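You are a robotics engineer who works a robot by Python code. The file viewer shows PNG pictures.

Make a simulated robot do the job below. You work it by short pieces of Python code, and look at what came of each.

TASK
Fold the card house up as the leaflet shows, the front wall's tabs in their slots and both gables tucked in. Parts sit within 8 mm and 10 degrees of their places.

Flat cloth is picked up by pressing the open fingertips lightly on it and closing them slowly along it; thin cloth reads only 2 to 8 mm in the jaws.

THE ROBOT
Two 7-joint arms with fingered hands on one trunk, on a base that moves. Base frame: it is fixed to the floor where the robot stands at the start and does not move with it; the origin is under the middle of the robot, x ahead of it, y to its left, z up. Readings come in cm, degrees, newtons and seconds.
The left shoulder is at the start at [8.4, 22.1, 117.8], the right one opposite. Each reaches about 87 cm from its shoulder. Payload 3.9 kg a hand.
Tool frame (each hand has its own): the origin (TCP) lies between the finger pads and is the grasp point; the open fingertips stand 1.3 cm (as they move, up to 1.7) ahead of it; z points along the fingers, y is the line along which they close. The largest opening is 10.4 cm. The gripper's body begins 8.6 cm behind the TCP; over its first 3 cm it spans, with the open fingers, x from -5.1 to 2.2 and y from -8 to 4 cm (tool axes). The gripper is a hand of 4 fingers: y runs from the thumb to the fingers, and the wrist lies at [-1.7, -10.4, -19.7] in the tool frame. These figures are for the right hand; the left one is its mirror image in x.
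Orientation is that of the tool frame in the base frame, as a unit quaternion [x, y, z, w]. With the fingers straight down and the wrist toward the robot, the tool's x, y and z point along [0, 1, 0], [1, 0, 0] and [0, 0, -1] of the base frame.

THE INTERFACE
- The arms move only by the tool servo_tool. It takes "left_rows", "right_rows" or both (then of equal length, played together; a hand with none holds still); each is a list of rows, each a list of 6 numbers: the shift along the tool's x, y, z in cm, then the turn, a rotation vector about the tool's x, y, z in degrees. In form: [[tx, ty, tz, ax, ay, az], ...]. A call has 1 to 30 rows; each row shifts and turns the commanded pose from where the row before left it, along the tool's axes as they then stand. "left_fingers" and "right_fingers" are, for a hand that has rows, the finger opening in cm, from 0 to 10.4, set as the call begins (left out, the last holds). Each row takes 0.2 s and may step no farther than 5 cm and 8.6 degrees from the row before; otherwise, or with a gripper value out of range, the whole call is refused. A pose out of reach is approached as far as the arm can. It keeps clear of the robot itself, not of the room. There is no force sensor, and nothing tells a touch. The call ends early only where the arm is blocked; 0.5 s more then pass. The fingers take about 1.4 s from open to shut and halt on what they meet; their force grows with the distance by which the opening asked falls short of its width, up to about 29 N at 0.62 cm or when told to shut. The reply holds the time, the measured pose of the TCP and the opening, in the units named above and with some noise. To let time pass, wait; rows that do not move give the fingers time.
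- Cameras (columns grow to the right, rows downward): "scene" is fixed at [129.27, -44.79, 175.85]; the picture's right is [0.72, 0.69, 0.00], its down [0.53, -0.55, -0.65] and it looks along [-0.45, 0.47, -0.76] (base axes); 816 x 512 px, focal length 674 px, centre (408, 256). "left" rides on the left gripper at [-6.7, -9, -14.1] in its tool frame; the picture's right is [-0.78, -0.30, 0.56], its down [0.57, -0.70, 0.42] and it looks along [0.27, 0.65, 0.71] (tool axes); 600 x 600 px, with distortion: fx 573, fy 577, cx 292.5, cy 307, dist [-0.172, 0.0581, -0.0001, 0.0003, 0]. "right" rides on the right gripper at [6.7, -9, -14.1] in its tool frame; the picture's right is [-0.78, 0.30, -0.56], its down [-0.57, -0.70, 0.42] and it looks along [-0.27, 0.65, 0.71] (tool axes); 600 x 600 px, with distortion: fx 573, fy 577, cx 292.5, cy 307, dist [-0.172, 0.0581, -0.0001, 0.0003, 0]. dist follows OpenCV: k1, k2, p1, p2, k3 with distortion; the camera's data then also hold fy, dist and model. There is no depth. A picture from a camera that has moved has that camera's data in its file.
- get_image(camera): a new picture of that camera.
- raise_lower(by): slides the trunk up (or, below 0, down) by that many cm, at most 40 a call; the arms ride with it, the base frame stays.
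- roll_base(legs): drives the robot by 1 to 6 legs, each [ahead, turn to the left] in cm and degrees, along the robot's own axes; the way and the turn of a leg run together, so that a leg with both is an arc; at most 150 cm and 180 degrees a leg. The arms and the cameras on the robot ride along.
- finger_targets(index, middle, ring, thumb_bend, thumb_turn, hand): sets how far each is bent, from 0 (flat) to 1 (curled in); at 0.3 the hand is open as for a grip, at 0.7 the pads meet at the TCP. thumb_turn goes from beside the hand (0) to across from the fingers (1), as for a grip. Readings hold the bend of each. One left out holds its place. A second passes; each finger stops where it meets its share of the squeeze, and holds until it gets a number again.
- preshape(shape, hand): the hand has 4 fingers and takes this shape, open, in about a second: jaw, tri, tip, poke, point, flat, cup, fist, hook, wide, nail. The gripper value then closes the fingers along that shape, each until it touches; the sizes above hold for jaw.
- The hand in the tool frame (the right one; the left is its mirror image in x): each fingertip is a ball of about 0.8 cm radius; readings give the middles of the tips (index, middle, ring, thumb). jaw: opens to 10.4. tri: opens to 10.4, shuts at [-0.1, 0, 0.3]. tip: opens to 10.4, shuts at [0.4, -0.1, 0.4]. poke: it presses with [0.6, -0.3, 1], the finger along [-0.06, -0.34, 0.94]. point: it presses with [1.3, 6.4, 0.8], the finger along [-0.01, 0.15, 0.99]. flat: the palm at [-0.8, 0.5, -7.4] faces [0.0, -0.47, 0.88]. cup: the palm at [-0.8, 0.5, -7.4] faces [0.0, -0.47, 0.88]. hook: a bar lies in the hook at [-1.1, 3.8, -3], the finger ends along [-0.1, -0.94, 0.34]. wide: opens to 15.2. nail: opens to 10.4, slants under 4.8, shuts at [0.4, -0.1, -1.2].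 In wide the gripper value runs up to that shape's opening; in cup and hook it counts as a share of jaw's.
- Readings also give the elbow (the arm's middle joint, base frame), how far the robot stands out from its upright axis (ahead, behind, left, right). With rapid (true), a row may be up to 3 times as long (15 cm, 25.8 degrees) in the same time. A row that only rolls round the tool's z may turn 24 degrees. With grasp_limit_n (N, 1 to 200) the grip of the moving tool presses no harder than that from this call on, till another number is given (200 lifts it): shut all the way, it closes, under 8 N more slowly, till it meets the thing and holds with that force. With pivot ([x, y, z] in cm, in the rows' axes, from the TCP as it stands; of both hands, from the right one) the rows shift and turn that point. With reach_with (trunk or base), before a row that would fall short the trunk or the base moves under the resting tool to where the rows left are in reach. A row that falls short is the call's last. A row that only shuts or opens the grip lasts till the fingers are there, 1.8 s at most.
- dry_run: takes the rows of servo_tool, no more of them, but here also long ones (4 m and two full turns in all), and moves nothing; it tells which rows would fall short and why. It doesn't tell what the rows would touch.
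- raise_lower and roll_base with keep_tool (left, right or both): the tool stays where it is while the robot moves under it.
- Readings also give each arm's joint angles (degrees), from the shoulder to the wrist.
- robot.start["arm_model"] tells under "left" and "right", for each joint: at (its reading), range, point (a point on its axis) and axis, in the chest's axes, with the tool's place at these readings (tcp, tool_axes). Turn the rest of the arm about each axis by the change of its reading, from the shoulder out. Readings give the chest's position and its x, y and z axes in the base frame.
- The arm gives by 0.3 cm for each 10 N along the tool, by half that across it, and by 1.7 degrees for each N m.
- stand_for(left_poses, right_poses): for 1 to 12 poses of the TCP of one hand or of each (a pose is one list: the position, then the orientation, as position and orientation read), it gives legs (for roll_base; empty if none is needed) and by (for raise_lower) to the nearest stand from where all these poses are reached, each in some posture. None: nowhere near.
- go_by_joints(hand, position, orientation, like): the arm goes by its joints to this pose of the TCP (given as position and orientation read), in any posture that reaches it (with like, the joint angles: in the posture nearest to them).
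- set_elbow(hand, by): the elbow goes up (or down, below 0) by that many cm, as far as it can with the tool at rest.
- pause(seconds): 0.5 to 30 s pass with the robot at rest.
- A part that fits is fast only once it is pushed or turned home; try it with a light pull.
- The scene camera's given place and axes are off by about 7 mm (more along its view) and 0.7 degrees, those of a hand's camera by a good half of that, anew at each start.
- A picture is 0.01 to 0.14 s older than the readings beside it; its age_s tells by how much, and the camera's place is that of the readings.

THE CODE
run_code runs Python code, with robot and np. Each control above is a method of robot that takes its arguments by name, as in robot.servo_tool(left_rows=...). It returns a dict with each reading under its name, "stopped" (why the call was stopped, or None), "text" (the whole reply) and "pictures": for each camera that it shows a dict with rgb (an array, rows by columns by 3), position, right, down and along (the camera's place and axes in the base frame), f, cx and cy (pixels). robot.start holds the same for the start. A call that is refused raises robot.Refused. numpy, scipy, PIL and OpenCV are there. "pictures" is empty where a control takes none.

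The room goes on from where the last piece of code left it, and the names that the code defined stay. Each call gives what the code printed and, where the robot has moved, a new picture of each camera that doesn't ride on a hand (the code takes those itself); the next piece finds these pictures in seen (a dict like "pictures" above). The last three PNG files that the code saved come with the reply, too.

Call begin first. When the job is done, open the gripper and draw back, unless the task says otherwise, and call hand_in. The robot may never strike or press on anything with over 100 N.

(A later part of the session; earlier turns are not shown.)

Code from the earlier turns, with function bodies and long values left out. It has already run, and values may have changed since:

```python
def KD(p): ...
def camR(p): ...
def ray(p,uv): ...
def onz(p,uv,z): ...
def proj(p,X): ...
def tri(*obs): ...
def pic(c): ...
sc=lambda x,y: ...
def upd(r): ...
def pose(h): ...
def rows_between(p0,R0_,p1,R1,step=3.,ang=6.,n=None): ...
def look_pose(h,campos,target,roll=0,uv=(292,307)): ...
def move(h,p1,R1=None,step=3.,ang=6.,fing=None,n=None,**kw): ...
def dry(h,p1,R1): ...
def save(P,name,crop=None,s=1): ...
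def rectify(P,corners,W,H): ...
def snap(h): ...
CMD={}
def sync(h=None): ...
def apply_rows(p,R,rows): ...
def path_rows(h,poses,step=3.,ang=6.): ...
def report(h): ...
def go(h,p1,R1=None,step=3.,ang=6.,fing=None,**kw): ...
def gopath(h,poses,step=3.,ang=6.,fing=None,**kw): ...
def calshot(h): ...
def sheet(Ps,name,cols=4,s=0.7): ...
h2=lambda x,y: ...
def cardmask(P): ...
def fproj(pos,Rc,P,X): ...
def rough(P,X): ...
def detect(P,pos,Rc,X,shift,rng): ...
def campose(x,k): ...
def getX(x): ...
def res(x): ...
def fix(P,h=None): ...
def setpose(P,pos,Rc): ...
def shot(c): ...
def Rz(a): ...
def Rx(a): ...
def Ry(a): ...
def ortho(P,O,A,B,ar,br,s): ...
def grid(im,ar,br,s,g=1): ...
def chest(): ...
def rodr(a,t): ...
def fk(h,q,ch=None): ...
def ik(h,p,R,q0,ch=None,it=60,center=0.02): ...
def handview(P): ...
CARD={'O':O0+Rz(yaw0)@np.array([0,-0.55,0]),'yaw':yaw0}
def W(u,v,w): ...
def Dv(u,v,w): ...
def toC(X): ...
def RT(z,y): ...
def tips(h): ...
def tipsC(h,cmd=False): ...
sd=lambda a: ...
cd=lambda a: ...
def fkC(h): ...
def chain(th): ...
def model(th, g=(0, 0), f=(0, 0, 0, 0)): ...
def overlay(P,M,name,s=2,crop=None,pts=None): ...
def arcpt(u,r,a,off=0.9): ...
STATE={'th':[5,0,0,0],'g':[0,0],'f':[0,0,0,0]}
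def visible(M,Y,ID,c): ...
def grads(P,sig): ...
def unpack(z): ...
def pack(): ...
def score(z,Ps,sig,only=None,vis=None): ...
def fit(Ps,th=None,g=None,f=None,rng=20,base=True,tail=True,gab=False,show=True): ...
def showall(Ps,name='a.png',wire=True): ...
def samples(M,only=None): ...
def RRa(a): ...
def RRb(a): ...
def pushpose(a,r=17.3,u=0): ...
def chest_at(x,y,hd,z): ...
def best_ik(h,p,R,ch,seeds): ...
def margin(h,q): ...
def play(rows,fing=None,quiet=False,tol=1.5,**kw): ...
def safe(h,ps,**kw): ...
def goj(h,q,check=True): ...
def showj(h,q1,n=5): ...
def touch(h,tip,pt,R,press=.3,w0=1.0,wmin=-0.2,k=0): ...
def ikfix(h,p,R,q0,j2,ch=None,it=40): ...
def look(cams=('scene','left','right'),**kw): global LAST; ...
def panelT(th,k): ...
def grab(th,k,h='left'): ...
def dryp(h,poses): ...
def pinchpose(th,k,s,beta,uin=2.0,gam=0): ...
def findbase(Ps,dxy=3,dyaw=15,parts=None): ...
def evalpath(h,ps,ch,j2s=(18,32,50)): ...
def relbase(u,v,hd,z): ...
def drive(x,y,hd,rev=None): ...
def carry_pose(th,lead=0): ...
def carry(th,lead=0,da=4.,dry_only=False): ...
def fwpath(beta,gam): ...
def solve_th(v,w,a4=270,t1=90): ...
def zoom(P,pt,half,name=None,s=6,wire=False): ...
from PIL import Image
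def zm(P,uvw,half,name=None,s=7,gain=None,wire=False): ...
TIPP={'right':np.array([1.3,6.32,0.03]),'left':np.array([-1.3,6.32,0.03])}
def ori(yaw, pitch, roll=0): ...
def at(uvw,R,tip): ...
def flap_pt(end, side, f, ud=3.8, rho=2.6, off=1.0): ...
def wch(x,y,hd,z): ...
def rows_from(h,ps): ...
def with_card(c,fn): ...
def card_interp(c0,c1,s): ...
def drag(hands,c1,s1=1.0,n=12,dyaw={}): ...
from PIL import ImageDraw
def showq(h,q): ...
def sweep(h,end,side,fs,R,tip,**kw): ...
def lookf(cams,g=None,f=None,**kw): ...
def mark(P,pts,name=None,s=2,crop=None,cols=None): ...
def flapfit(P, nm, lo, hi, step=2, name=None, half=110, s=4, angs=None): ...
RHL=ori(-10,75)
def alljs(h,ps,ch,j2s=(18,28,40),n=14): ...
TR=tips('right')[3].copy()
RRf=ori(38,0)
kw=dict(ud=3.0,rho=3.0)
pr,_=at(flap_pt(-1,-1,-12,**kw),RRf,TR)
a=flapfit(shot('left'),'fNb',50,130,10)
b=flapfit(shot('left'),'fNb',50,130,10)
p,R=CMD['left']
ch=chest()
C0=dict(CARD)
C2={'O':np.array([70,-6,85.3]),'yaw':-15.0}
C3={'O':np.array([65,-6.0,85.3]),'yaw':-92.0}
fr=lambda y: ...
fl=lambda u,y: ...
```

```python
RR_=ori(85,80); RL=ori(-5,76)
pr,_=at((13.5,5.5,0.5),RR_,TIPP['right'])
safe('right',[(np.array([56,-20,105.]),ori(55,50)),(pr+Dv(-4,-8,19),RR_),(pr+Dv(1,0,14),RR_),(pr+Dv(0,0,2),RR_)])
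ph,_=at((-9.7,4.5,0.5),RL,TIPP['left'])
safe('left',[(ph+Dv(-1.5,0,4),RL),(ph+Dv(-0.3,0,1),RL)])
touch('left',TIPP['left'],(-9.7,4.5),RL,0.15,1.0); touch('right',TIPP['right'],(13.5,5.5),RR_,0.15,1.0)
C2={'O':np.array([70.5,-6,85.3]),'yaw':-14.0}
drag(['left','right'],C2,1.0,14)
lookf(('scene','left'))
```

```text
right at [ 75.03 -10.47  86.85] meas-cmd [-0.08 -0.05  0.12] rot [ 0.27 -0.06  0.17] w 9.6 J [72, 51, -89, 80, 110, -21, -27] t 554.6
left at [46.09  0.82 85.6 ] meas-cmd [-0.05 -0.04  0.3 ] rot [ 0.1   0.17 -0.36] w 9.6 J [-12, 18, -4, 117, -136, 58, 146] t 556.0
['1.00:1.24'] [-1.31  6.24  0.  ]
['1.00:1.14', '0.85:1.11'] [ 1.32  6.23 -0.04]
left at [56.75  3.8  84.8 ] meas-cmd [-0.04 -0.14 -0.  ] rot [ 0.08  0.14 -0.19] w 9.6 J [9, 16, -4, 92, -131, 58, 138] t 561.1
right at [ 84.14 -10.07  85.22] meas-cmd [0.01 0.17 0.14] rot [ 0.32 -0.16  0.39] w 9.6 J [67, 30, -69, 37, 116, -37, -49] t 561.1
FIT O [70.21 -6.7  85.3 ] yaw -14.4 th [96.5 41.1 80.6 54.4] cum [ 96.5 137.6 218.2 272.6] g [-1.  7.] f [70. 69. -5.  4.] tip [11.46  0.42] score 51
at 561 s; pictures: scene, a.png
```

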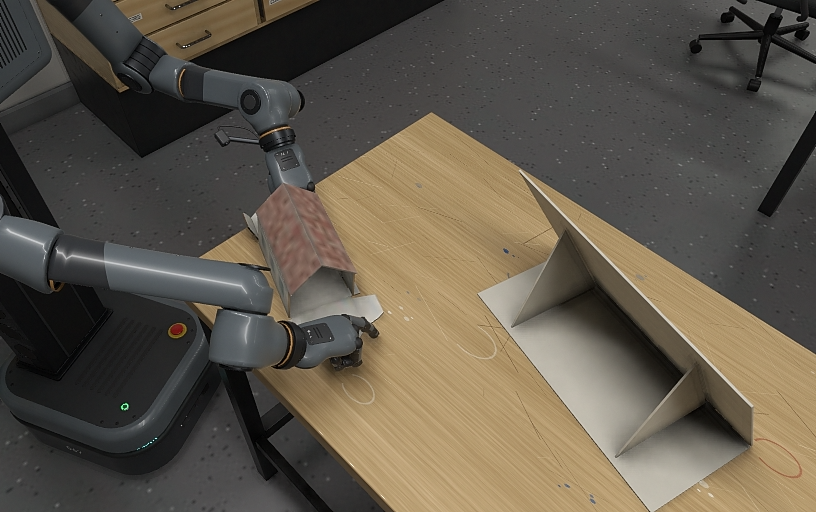

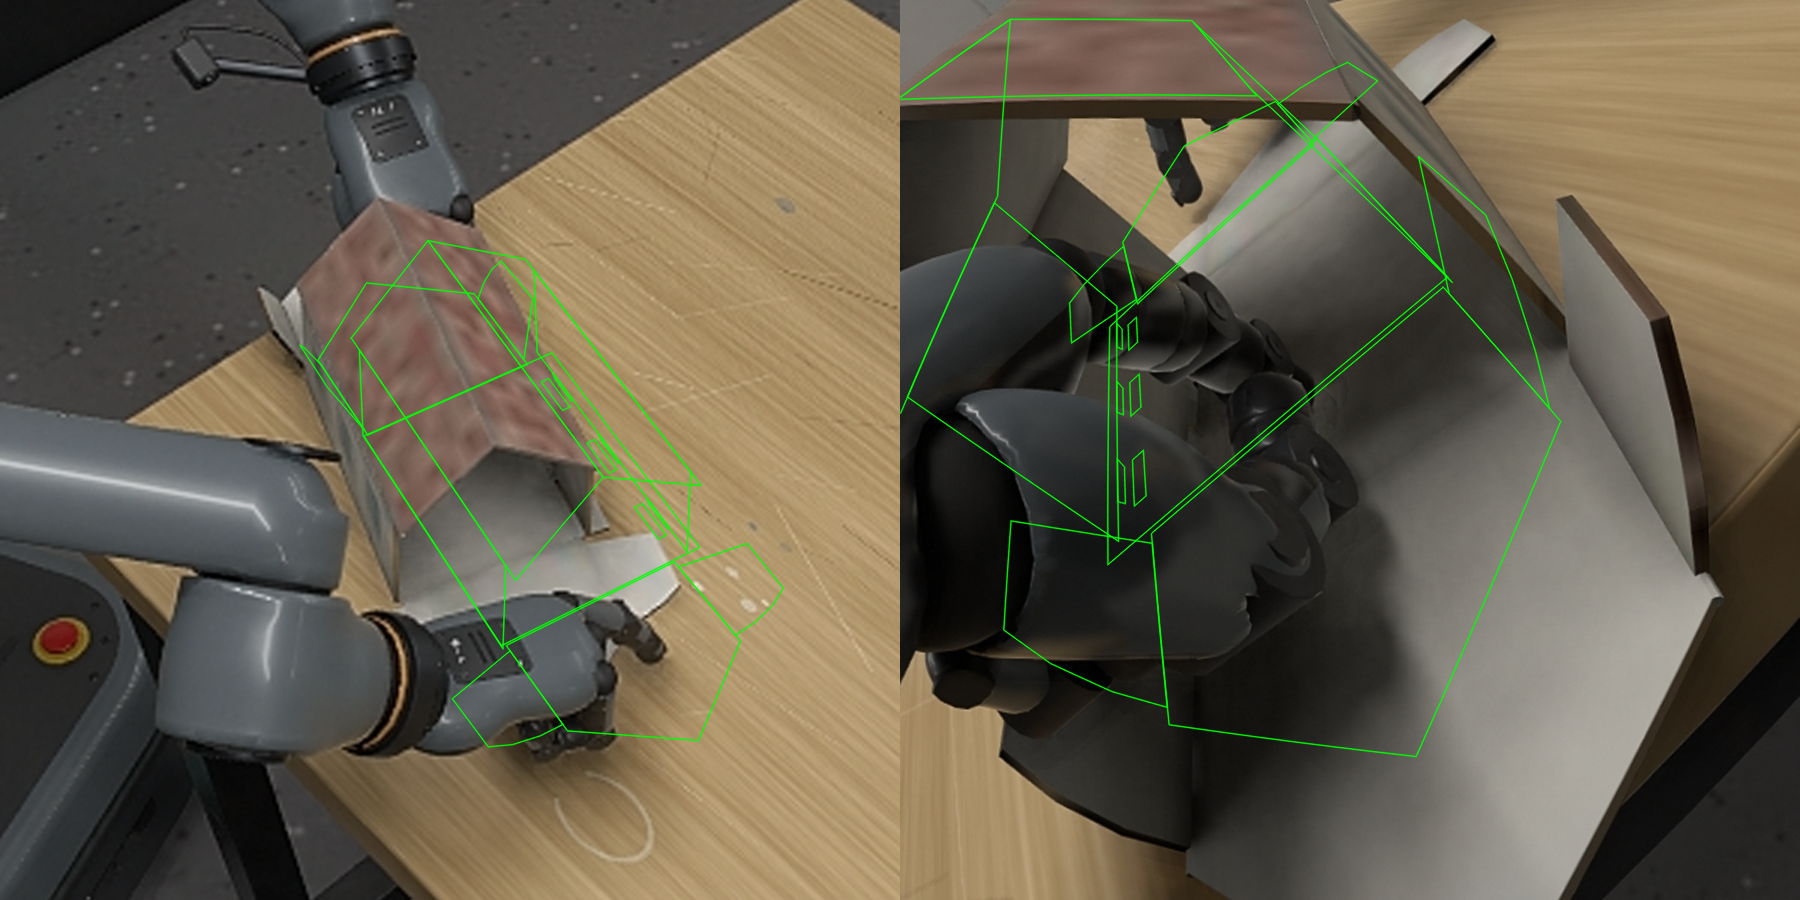

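```python
p,R=CMD['left']; gopath('left',[(p+Dv(-2.5,0,0.5),R),(p+Dv(-6,0,3),R)],step=1.0,quiet=True)
p,R=CMD['right']; gopath('right',[(p+Dv(1,0,3),R),(p+Dv(1,-2,8),R)],quiet=True)
CARD['O']=np.array([65.5,-7.5,85.3]); CARD['yaw']=-17.0
STATE['th']=np.array([96,43,81,54.]); STATE['g']=np.zeros(2); STATE['f']=np.array([69,66,4,4.])
Ps=[shot('scene'),shot('left')]; findbase(Ps,3,10)
lookf(('scene','left','right'))
zm(LAST[0],(6,11,0.5),30,'c.png',s=15);
```

```text
base [ 64.   -7.5 -24. ] 91.29947015646187
FIT O [64.32 -7.56 85.3 ] yaw -22.8 th [96.8 42.9 80.5 56.1] cum [ 96.8 139.6 220.1 276.2] g [-1.  2.] f [69. 60. -1.  3.] tip [11.08  0.07] score 240
at 564 s; pictures: scene, a.png, b.png, c.png
```

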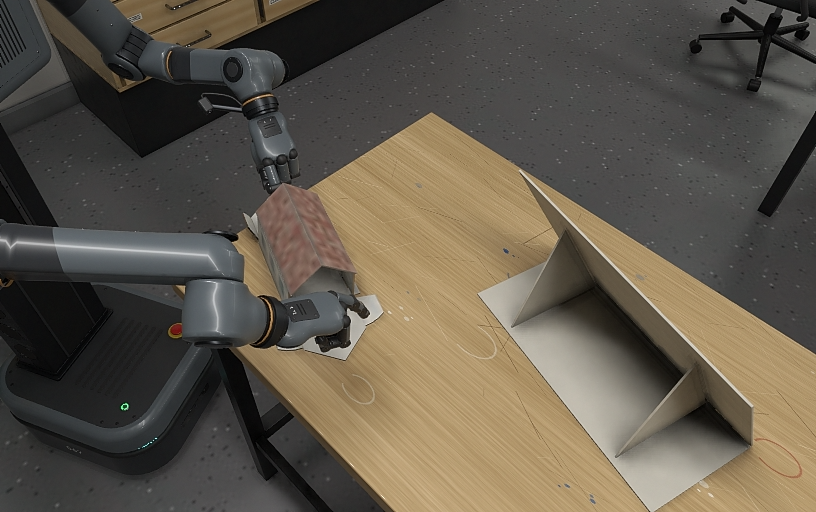

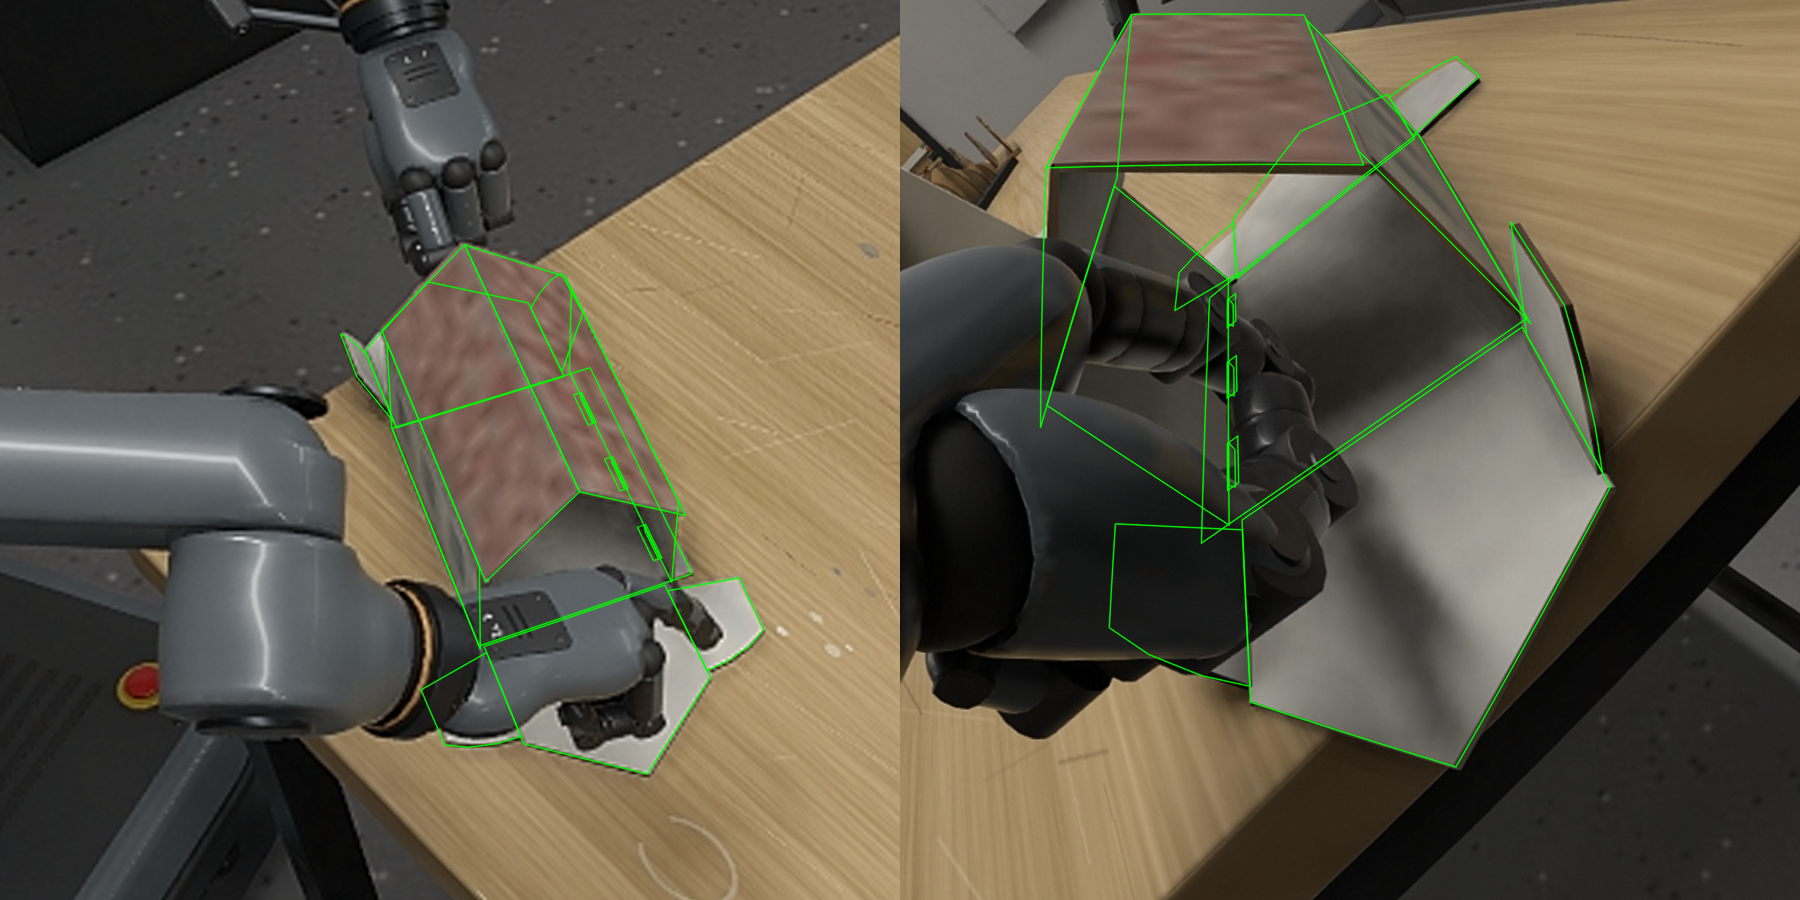

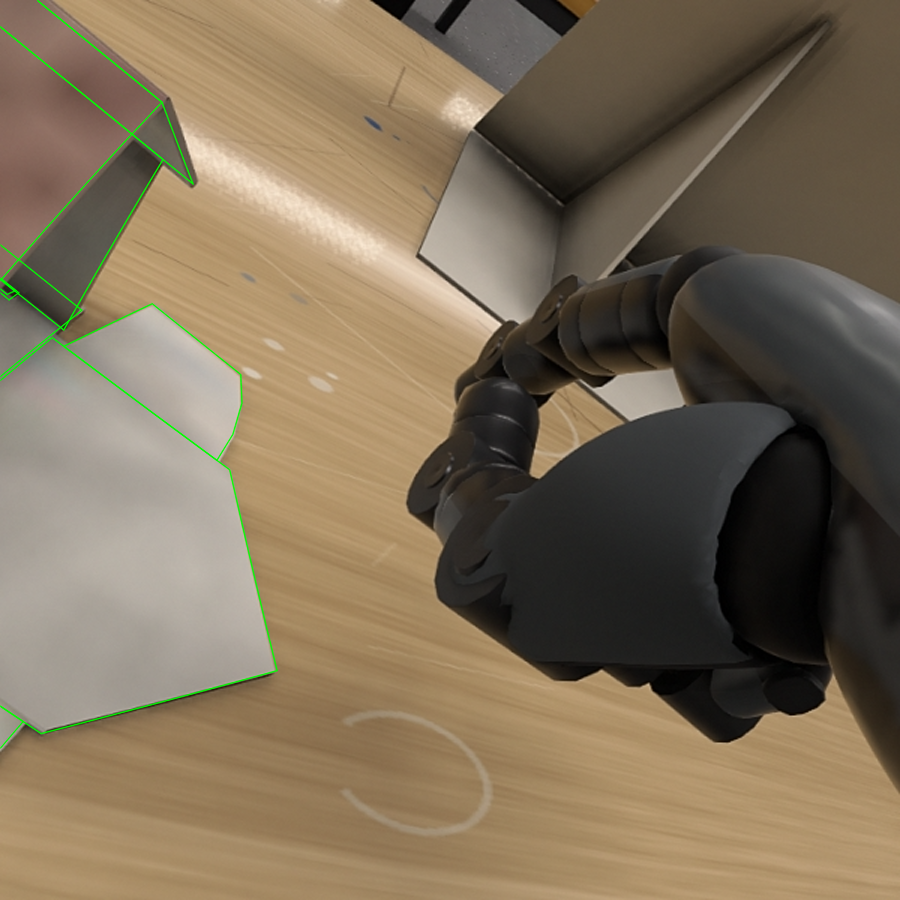

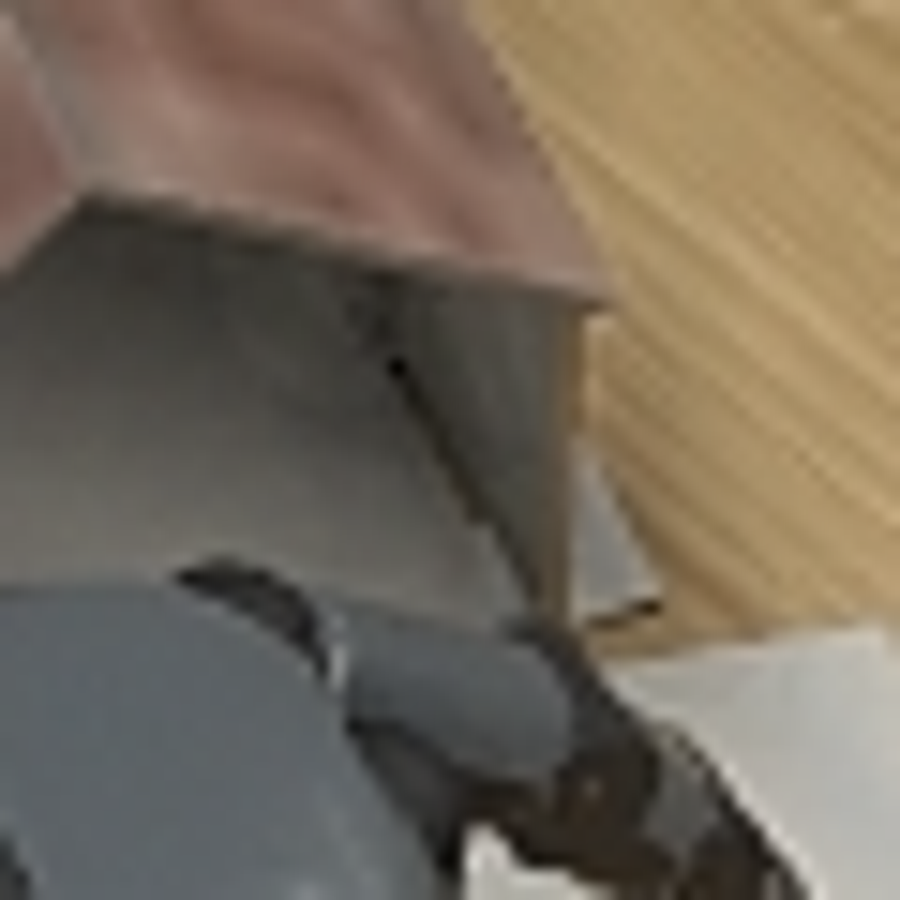

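```python
def touch2(h,pt,R,press=0.25,w0=1.0):
    tip=TIPP[h]; out=[]
    gopath(h,[at((pt[0],pt[1],w0),R,tip)],step=1.0,quiet=True)
    w=w0
    while w>-0.25:
        w-=0.15 if w<0.75 else 0.3
        gopath(h,[at((pt[0],pt[1],w),R,tip)],quiet=True)
        m=tipsC(h)[0][2]; out.append('%.2f:%.2f'%(w,m))
        if w<=0.45 and m-w>=press: break
    print(h,out)
RR_=ori(88,80); RL=ori(0,76)
pr,_=at((13.5,5.5,0.5),RR_,TIPP['right']); ph,_=at((-10.2,4.5,0.5),RL,TIPP['left'])
safe('right',[(pr+Dv(1.5,0,6),RR_),(pr+Dv(0,0,1.5),RR_)])
safe('left',[(ph+Dv(-1.5,0,3),RL),(ph+Dv(-0.3,0,1.2),RL)])
touch2('left',(-10.2,4.5),RL,0.25); touch2('right',(13.5,5.5),RR_,0.25)
C2={'O':np.array([69.0,-6.5,85.3]),'yaw':-32.0}
drag(['left','right'],C2,0.4,6)
lookf(('scene','left'))
```

```text
right at [ 77.56 -14.02  86.36] meas-cmd [ 0.1  -0.1   0.13] rot [ 0.04 -0.3   0.29] w 9.6 J [78, 54, -106, 83, 86, -6, 11] t 565.7
left at [51.13  4.13 85.55] meas-cmd [-0.09 -0.1   0.05] rot [ 0.15  0.29 -0.05] w 9.6 J [1, 20, -3, 101, -125, 62, 134] t 566.5
left ['0.70:0.81', '0.55:0.72', '0.40:0.59', '0.25:0.63']
right ['0.70:0.98', '0.55:0.73', '0.40:0.73']
left at [53.88  5.24 84.3 ] meas-cmd [-0.26 -0.09  0.25] rot [-0.11 -0.33 -0.05] w 9.59 J [7, 20, -3, 90, -121, 61, 127] t 574.4
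right at [ 78.94 -14.33  84.76] meas-cmd [0.05 0.01 0.13] rot [ 0.24 -0.25 -0.03] w 9.6 J [71, 52, -100, 79, 73, -8, 20] t 574.4
FIT O [65.71 -7.2  85.3 ] yaw -25.6 th [96.  43.8 80.1 54.8] cum [ 96.  139.7 219.8 274.6] g [-0.  1.] f [69. 61.  3.  3.] tip [11.2   0.08] score 174
at 574 s; pictures: scene, a.png
```

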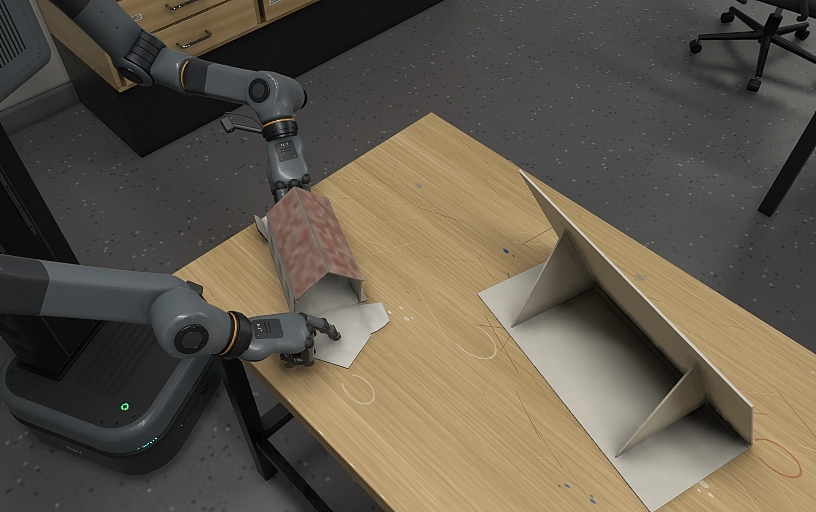

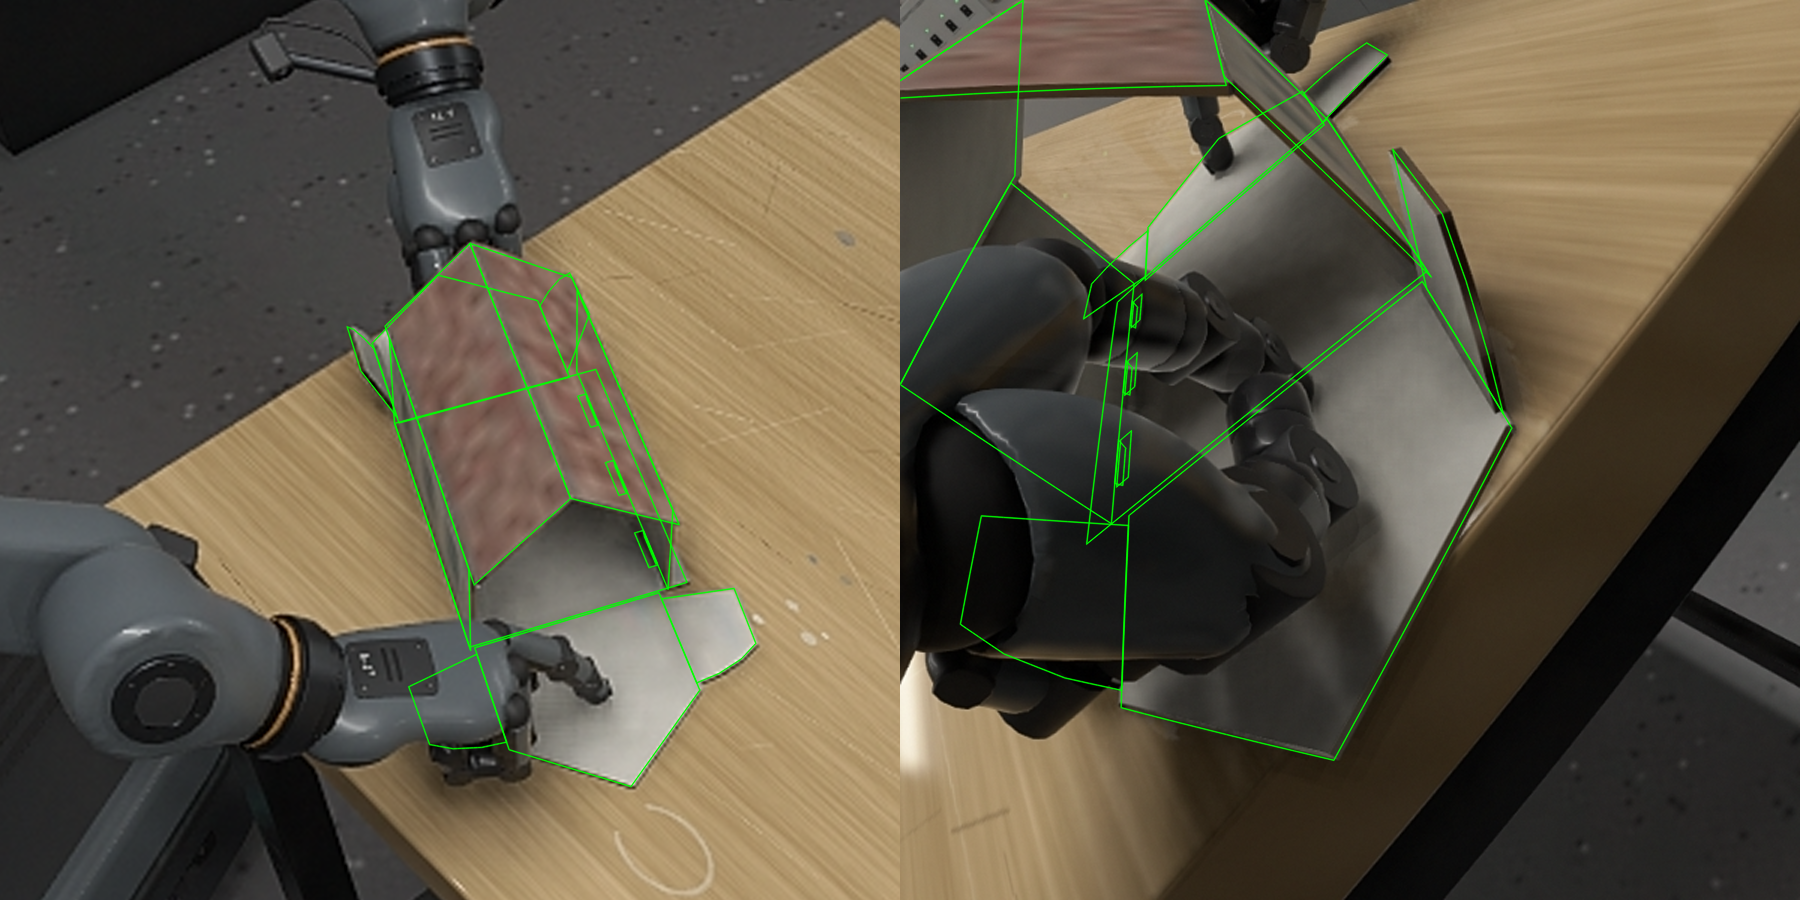

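```python
drag(['left','right'],C2,1.0,8)
look(('scene','left'))
p,R=CMD['left']; gopath('left',[(p+Dv(0,0,0.6),R),(p+Dv(-1,0,2),R)],step=0.8,quiet=True)
RL=ori(25,77); ph,_=at((-16.8,5.4,0.5),RL,TIPP['left'])
safe('left',[(CMD['left'][0]+Dv(-5,0,2),CMD['left'][1]),(ph+Dv(0,0,3),RL),(ph+Dv(0,0,1),RL)])
touch2('left',(-16.8,5.4),RL,0.25)
C3={'O':np.array([65,-5.5,85.3]),'yaw':-92.0}
drag(['left','right'],C3,0.45,12,dyaw={'left':55,'right':22})
look(('scene','left','right'))
```

```text
left at [58.71  7.15 84.23] meas-cmd [-0.19 -0.09  0.18] rot [-0.26 -0.44 -0.52] w 9.59 J [19, 19, -3, 74, -115, 64, 116] t 576.4
right at [ 81.2  -14.88  84.78] meas-cmd [-0.1   0.19  0.15] rot [ 0.36 -0.34  0.04] w 0.0 J [66, 51, -93, 76, 63, -12, 30] t 576.4
FIT O [68.73 -6.49 85.3 ] yaw -31.6 th [96.  44.2 80.3 52.2] cum [ 96.  140.1 220.5 272.7] g [-0.  1.] f [69. 61.  3.  3.] tip [11.42 -0.04] score 177
left at [51.28  9.05 85.39] meas-cmd [ 0.01  0.14 -0.02] rot [-0.06 -0.01 -0.03] w 9.59 J [-1, 20, 0, 103, -135, 57, 149] t 579.4
left ['0.70:0.67', '0.55:0.61', '0.40:0.56', '0.25:0.63']
left at [56.23 12.85 84.36] meas-cmd [-0.2  -0.16  0.2 ] rot [-0.25 -0.34 -0.47] w 0.0 J [10, 21, 1, 86, -129, 56, 140] t 585.0
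right at [ 74.37 -20.56  84.73] meas-cmd [-0.07  0.    0.1 ] rot [ 0.08 -0.28  0.21] w 0.0 J [39, 60, -68, 99, 19, -35, 64] t 585.0
FIT O [66.94 -6.51 85.3 ] yaw -56.2 th [95.9 42.7 80.6 53.7] cum [ 95.9 138.6 219.2 272.9] g [-0.  1.] f [69. 61.  3.  3.] tip [11.35  0.24] score 207
at 585 s; pictures: scene, a.png, b.png
```

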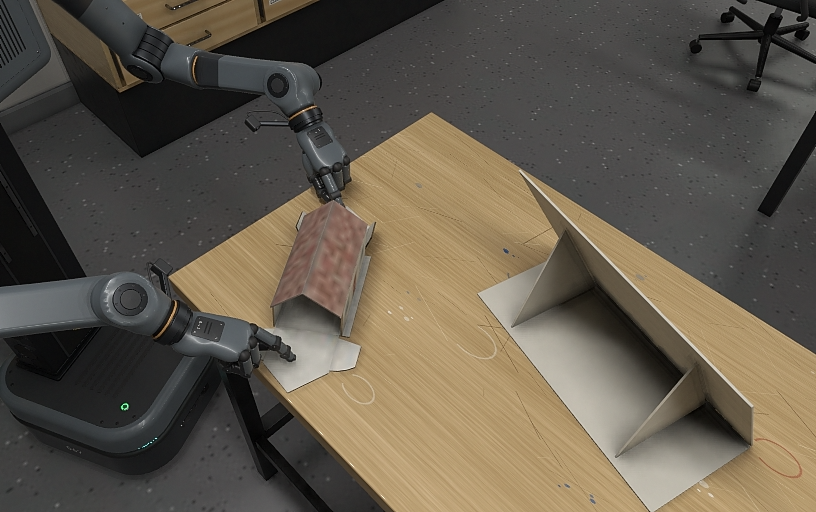

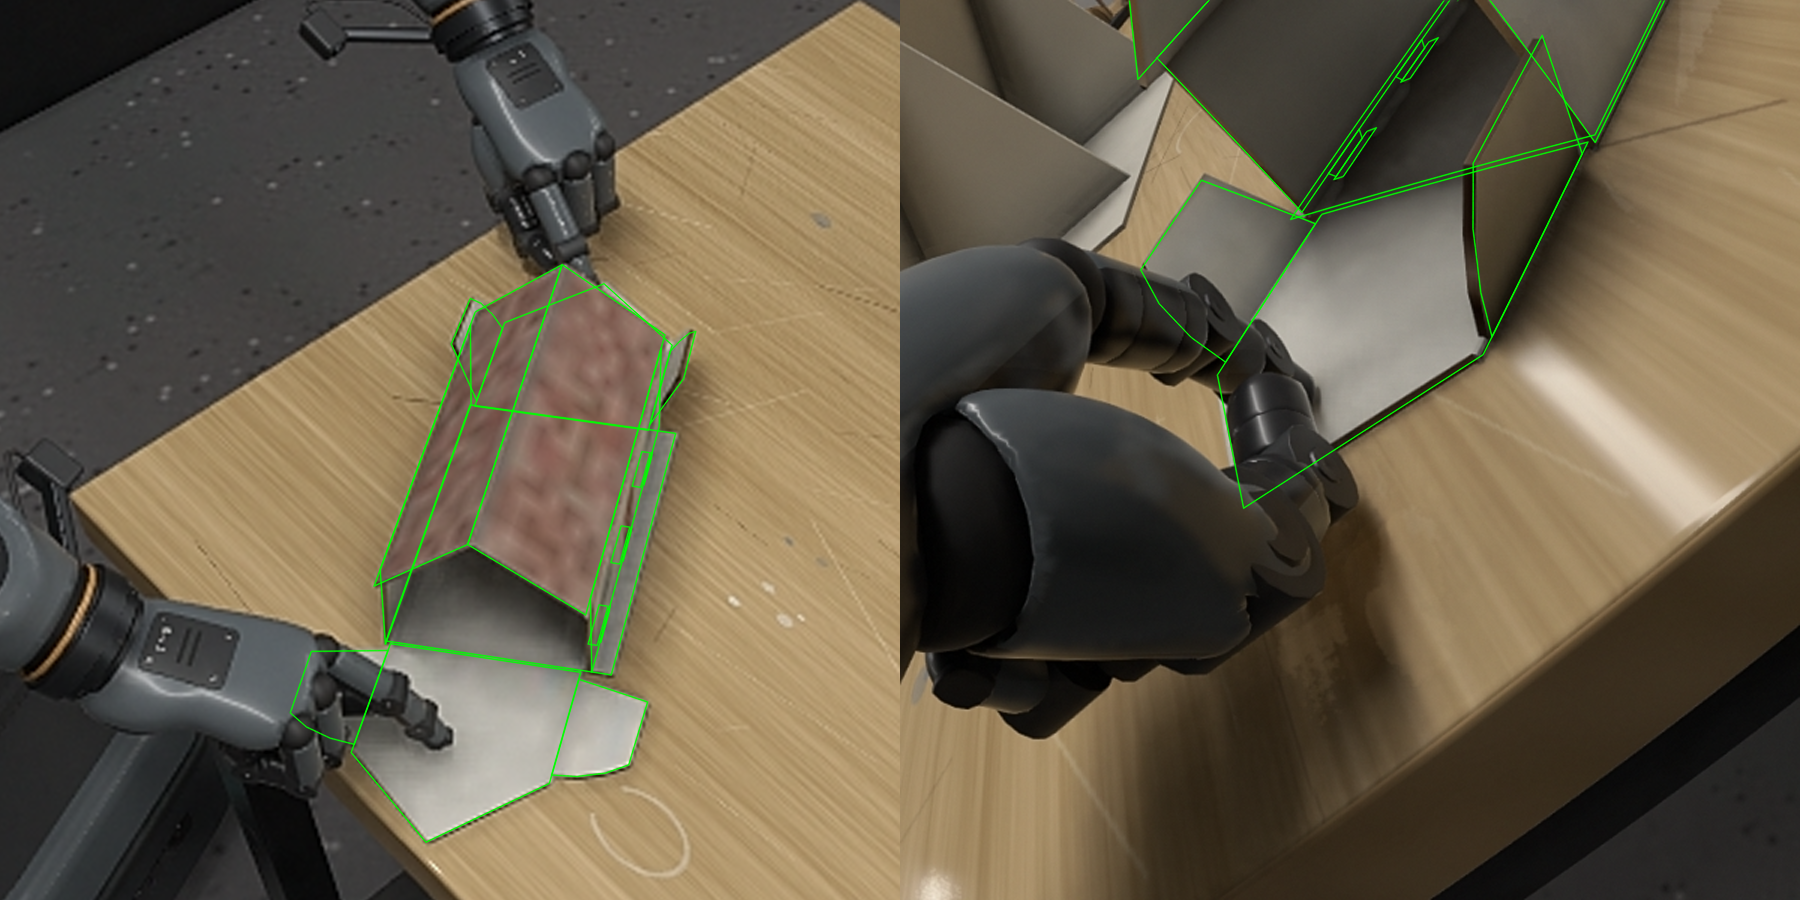

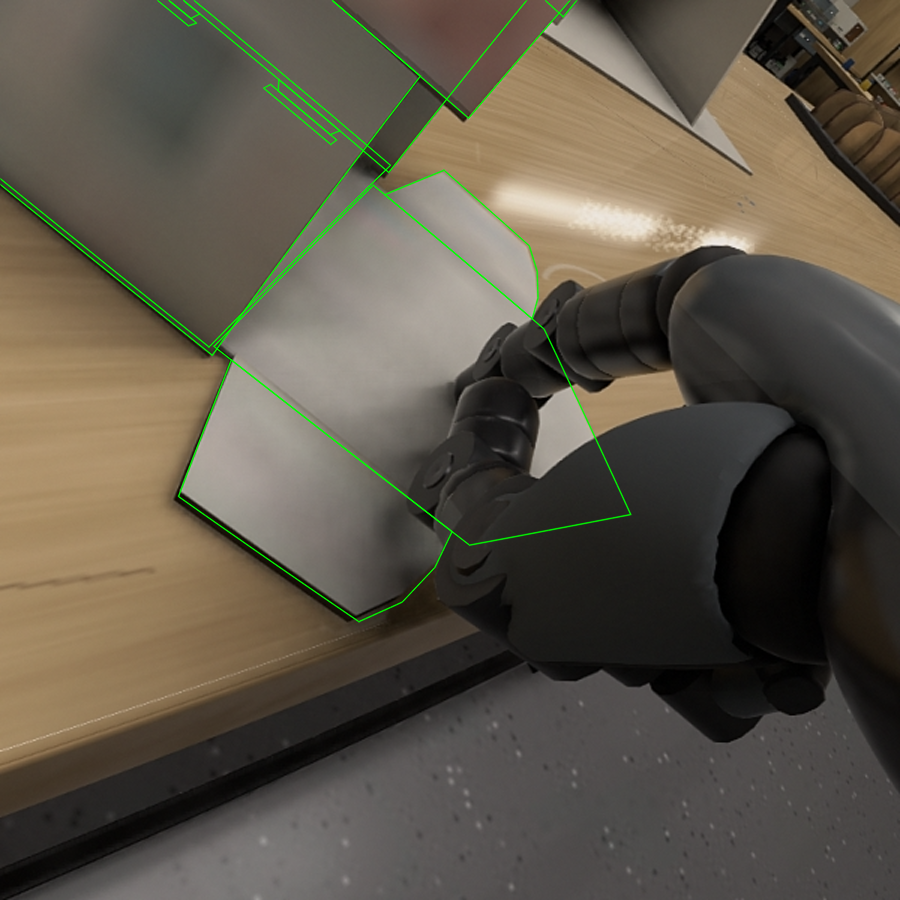

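```python
PR=LAST[2]
for uv in [(2,510),(140,463),(280,416)]: print(onz(PR,uv,85.0))
print(tipsC('left')[0],tipsC('right')[0])
C3={'O':np.array([64.6,-5.3,85.3]),'yaw':-94.0}
drag(['left','right'],C3,1.0,16,dyaw={'left':28,'right':22})
look(('scene','left','right'))
```

```text
[ 65.16 -19.99  85.  ]
[ 68.54 -20.11  85.  ]
[ 73.48 -20.36  85.  ]
[-16.98   5.49   0.51] [14.03  4.38  0.58]
left at [65.91 14.34 84.37] meas-cmd [-0.19 -0.06  0.21] rot [-0.08 -0.08 -0.07] w 9.6 J [33, 18, 0, 54, -121, 55, 121] t 588.7
right at [ 62.8  -23.38  84.83] meas-cmd [-0.08 -0.14  0.2 ] rot [ 0.17 -0.47  0.44] w 9.61 J [24, 63, -64, 121, -2, -60, 86] t 588.7
FIT O [65.37 -5.66 85.3 ] yaw -90.4 th [95.8 43.3 79.3 53.9] cum [ 95.8 139.1 218.5 272.4] g [-0.  1.] f [69. 61.  3.  3.] tip [11.51  0.25] score 241
at 589 s; pictures: scene, a.png, b.png
```

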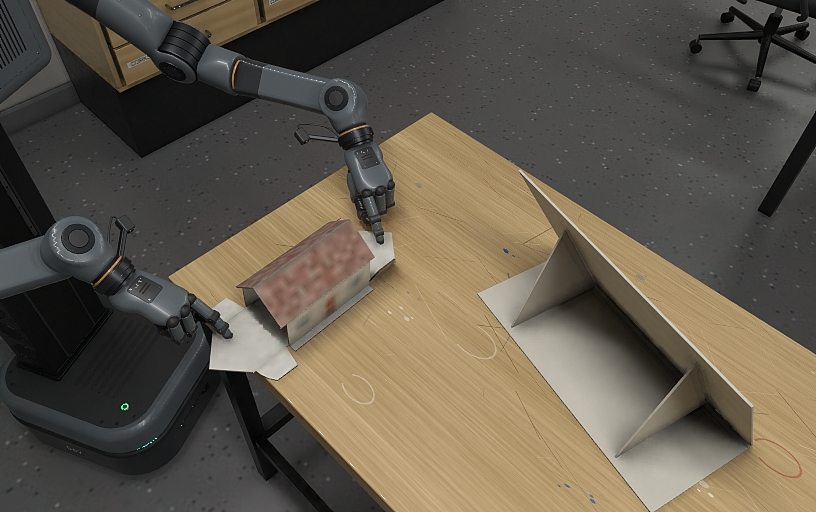

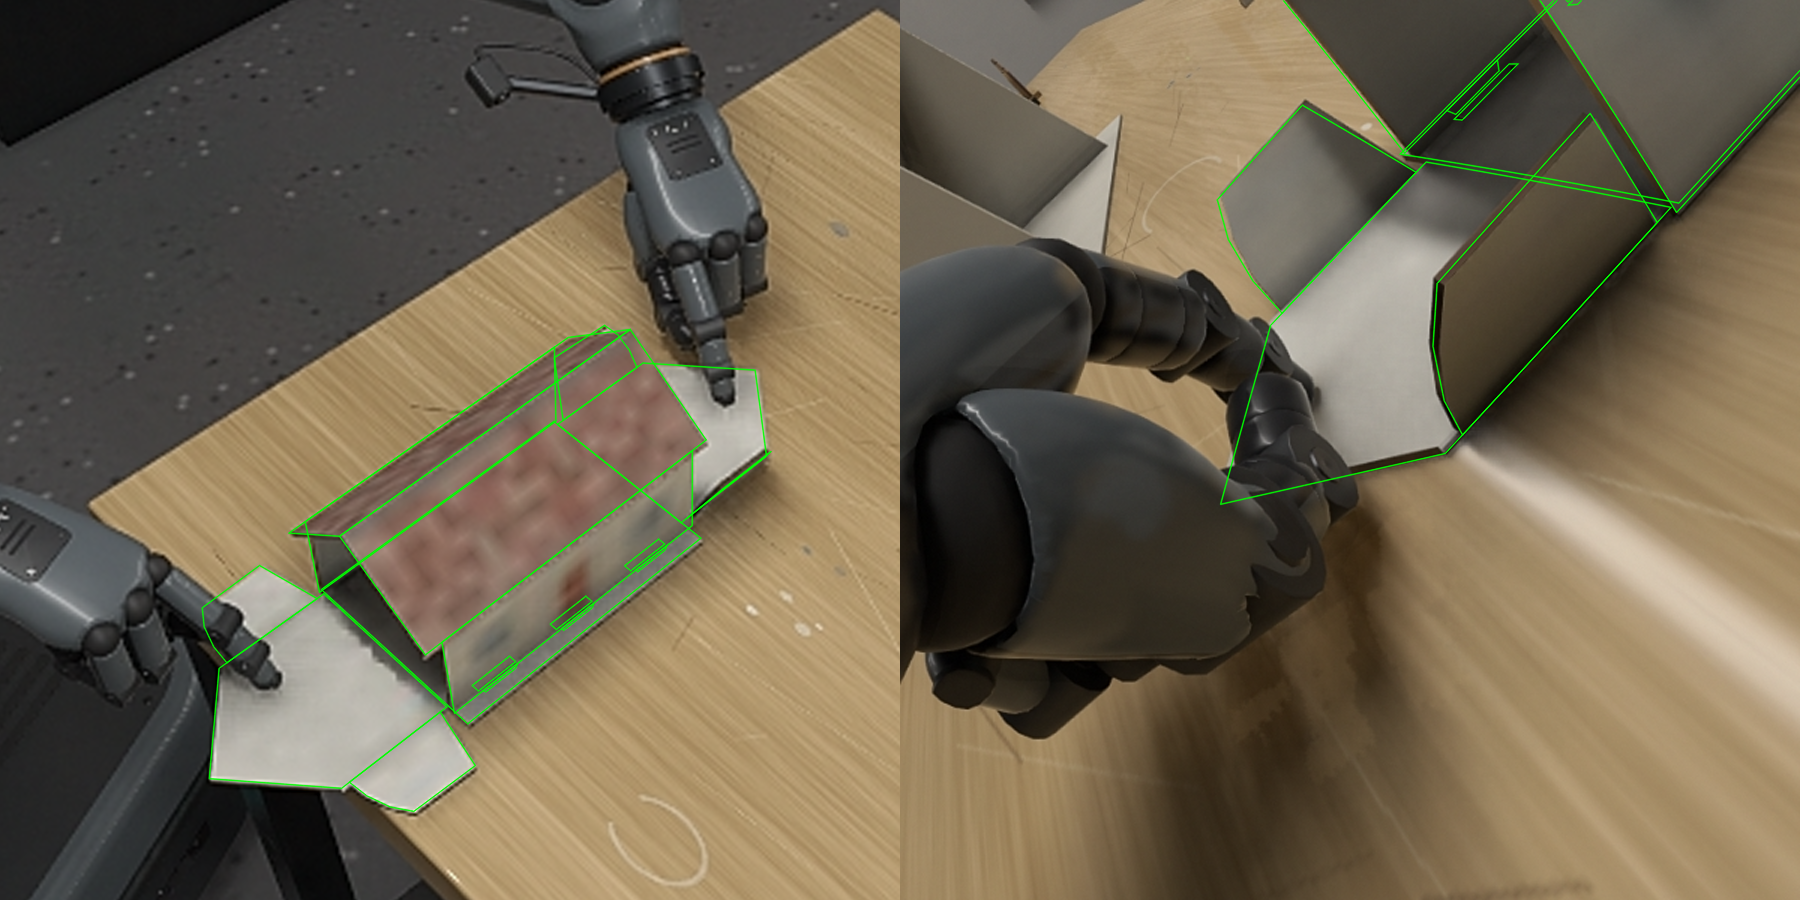

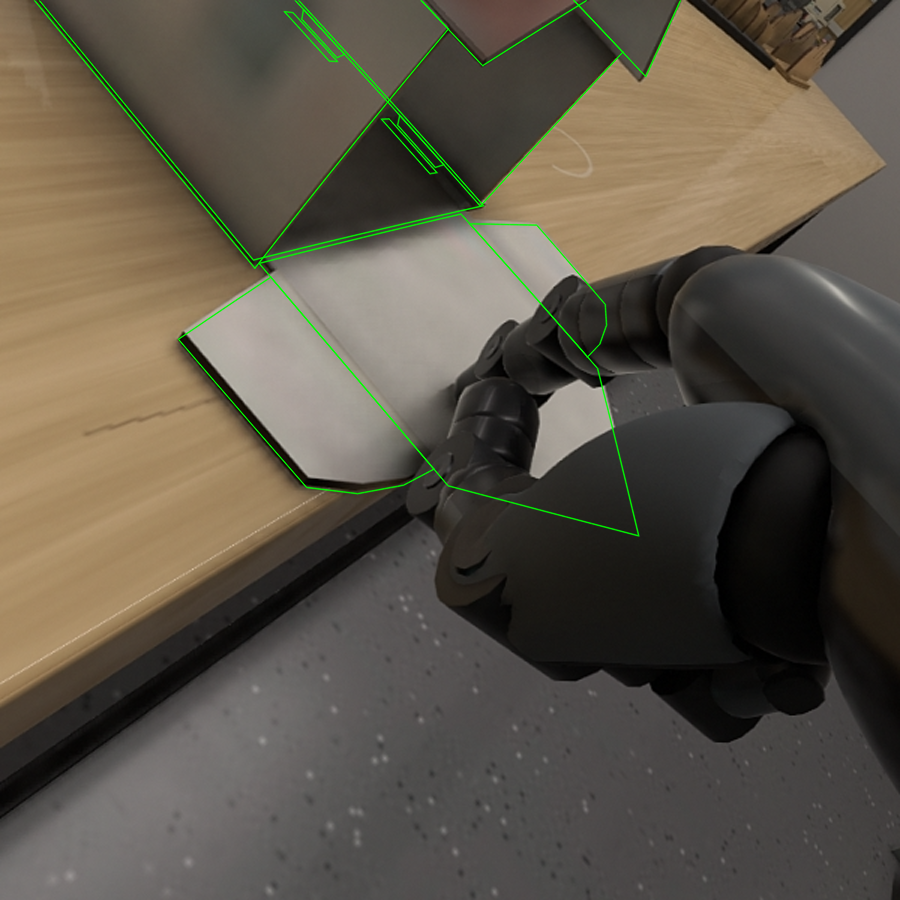

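```python
p,R=CMD['right']; gopath('right',[(p+Dv(0,0,0.6),R),(p+Dv(8,0,5),R)],step=1.5,quiet=True)
C4={'O':np.array([65.0,-9.7,85.3]),'yaw':-92.0}
drag(['left'],C4,1.0,8)
look(('scene','left','right'))
PR=LAST[2]
def edge_img(P,end,name='c.png'):
    im=Image.fromarray(P['rgb']).resize((1200,1200),Image.BICUBIC); d=ImageDraw.Draw(im)
    for u,col in ((9,'red'),(10,'cyan'),(11,'yellow')):
        for v in np.arange(-10,26,1.0):
            q=(np.array(proj(P,W(end*u,v,-0.3))).ravel()+0.5)*2
            d.ellipse([q[0]-2,q[1]-2,q[0]+2,q[1]+2],fill=col)
    im.save(name)
edge_img(PR,1)
```

```text
left at [66.19 10.31 84.43] meas-cmd [-0.1  -0.02  0.27] rot [ 0.12 -0.22  0.31] w 0.0 J [31, 17, -3, 60, -123, 54, 126] t 592.8
FIT O [65.38 -9.63 85.3 ] yaw -92.0 th [94.6 45.  78.4 54. ] cum [ 94.6 139.6 218.  272. ] g [-0.  1.] f [69. 61.  3.  3.] tip [11.48  0.27] score 286
at 593 s; pictures: scene, a.png, b.png, c.png
```

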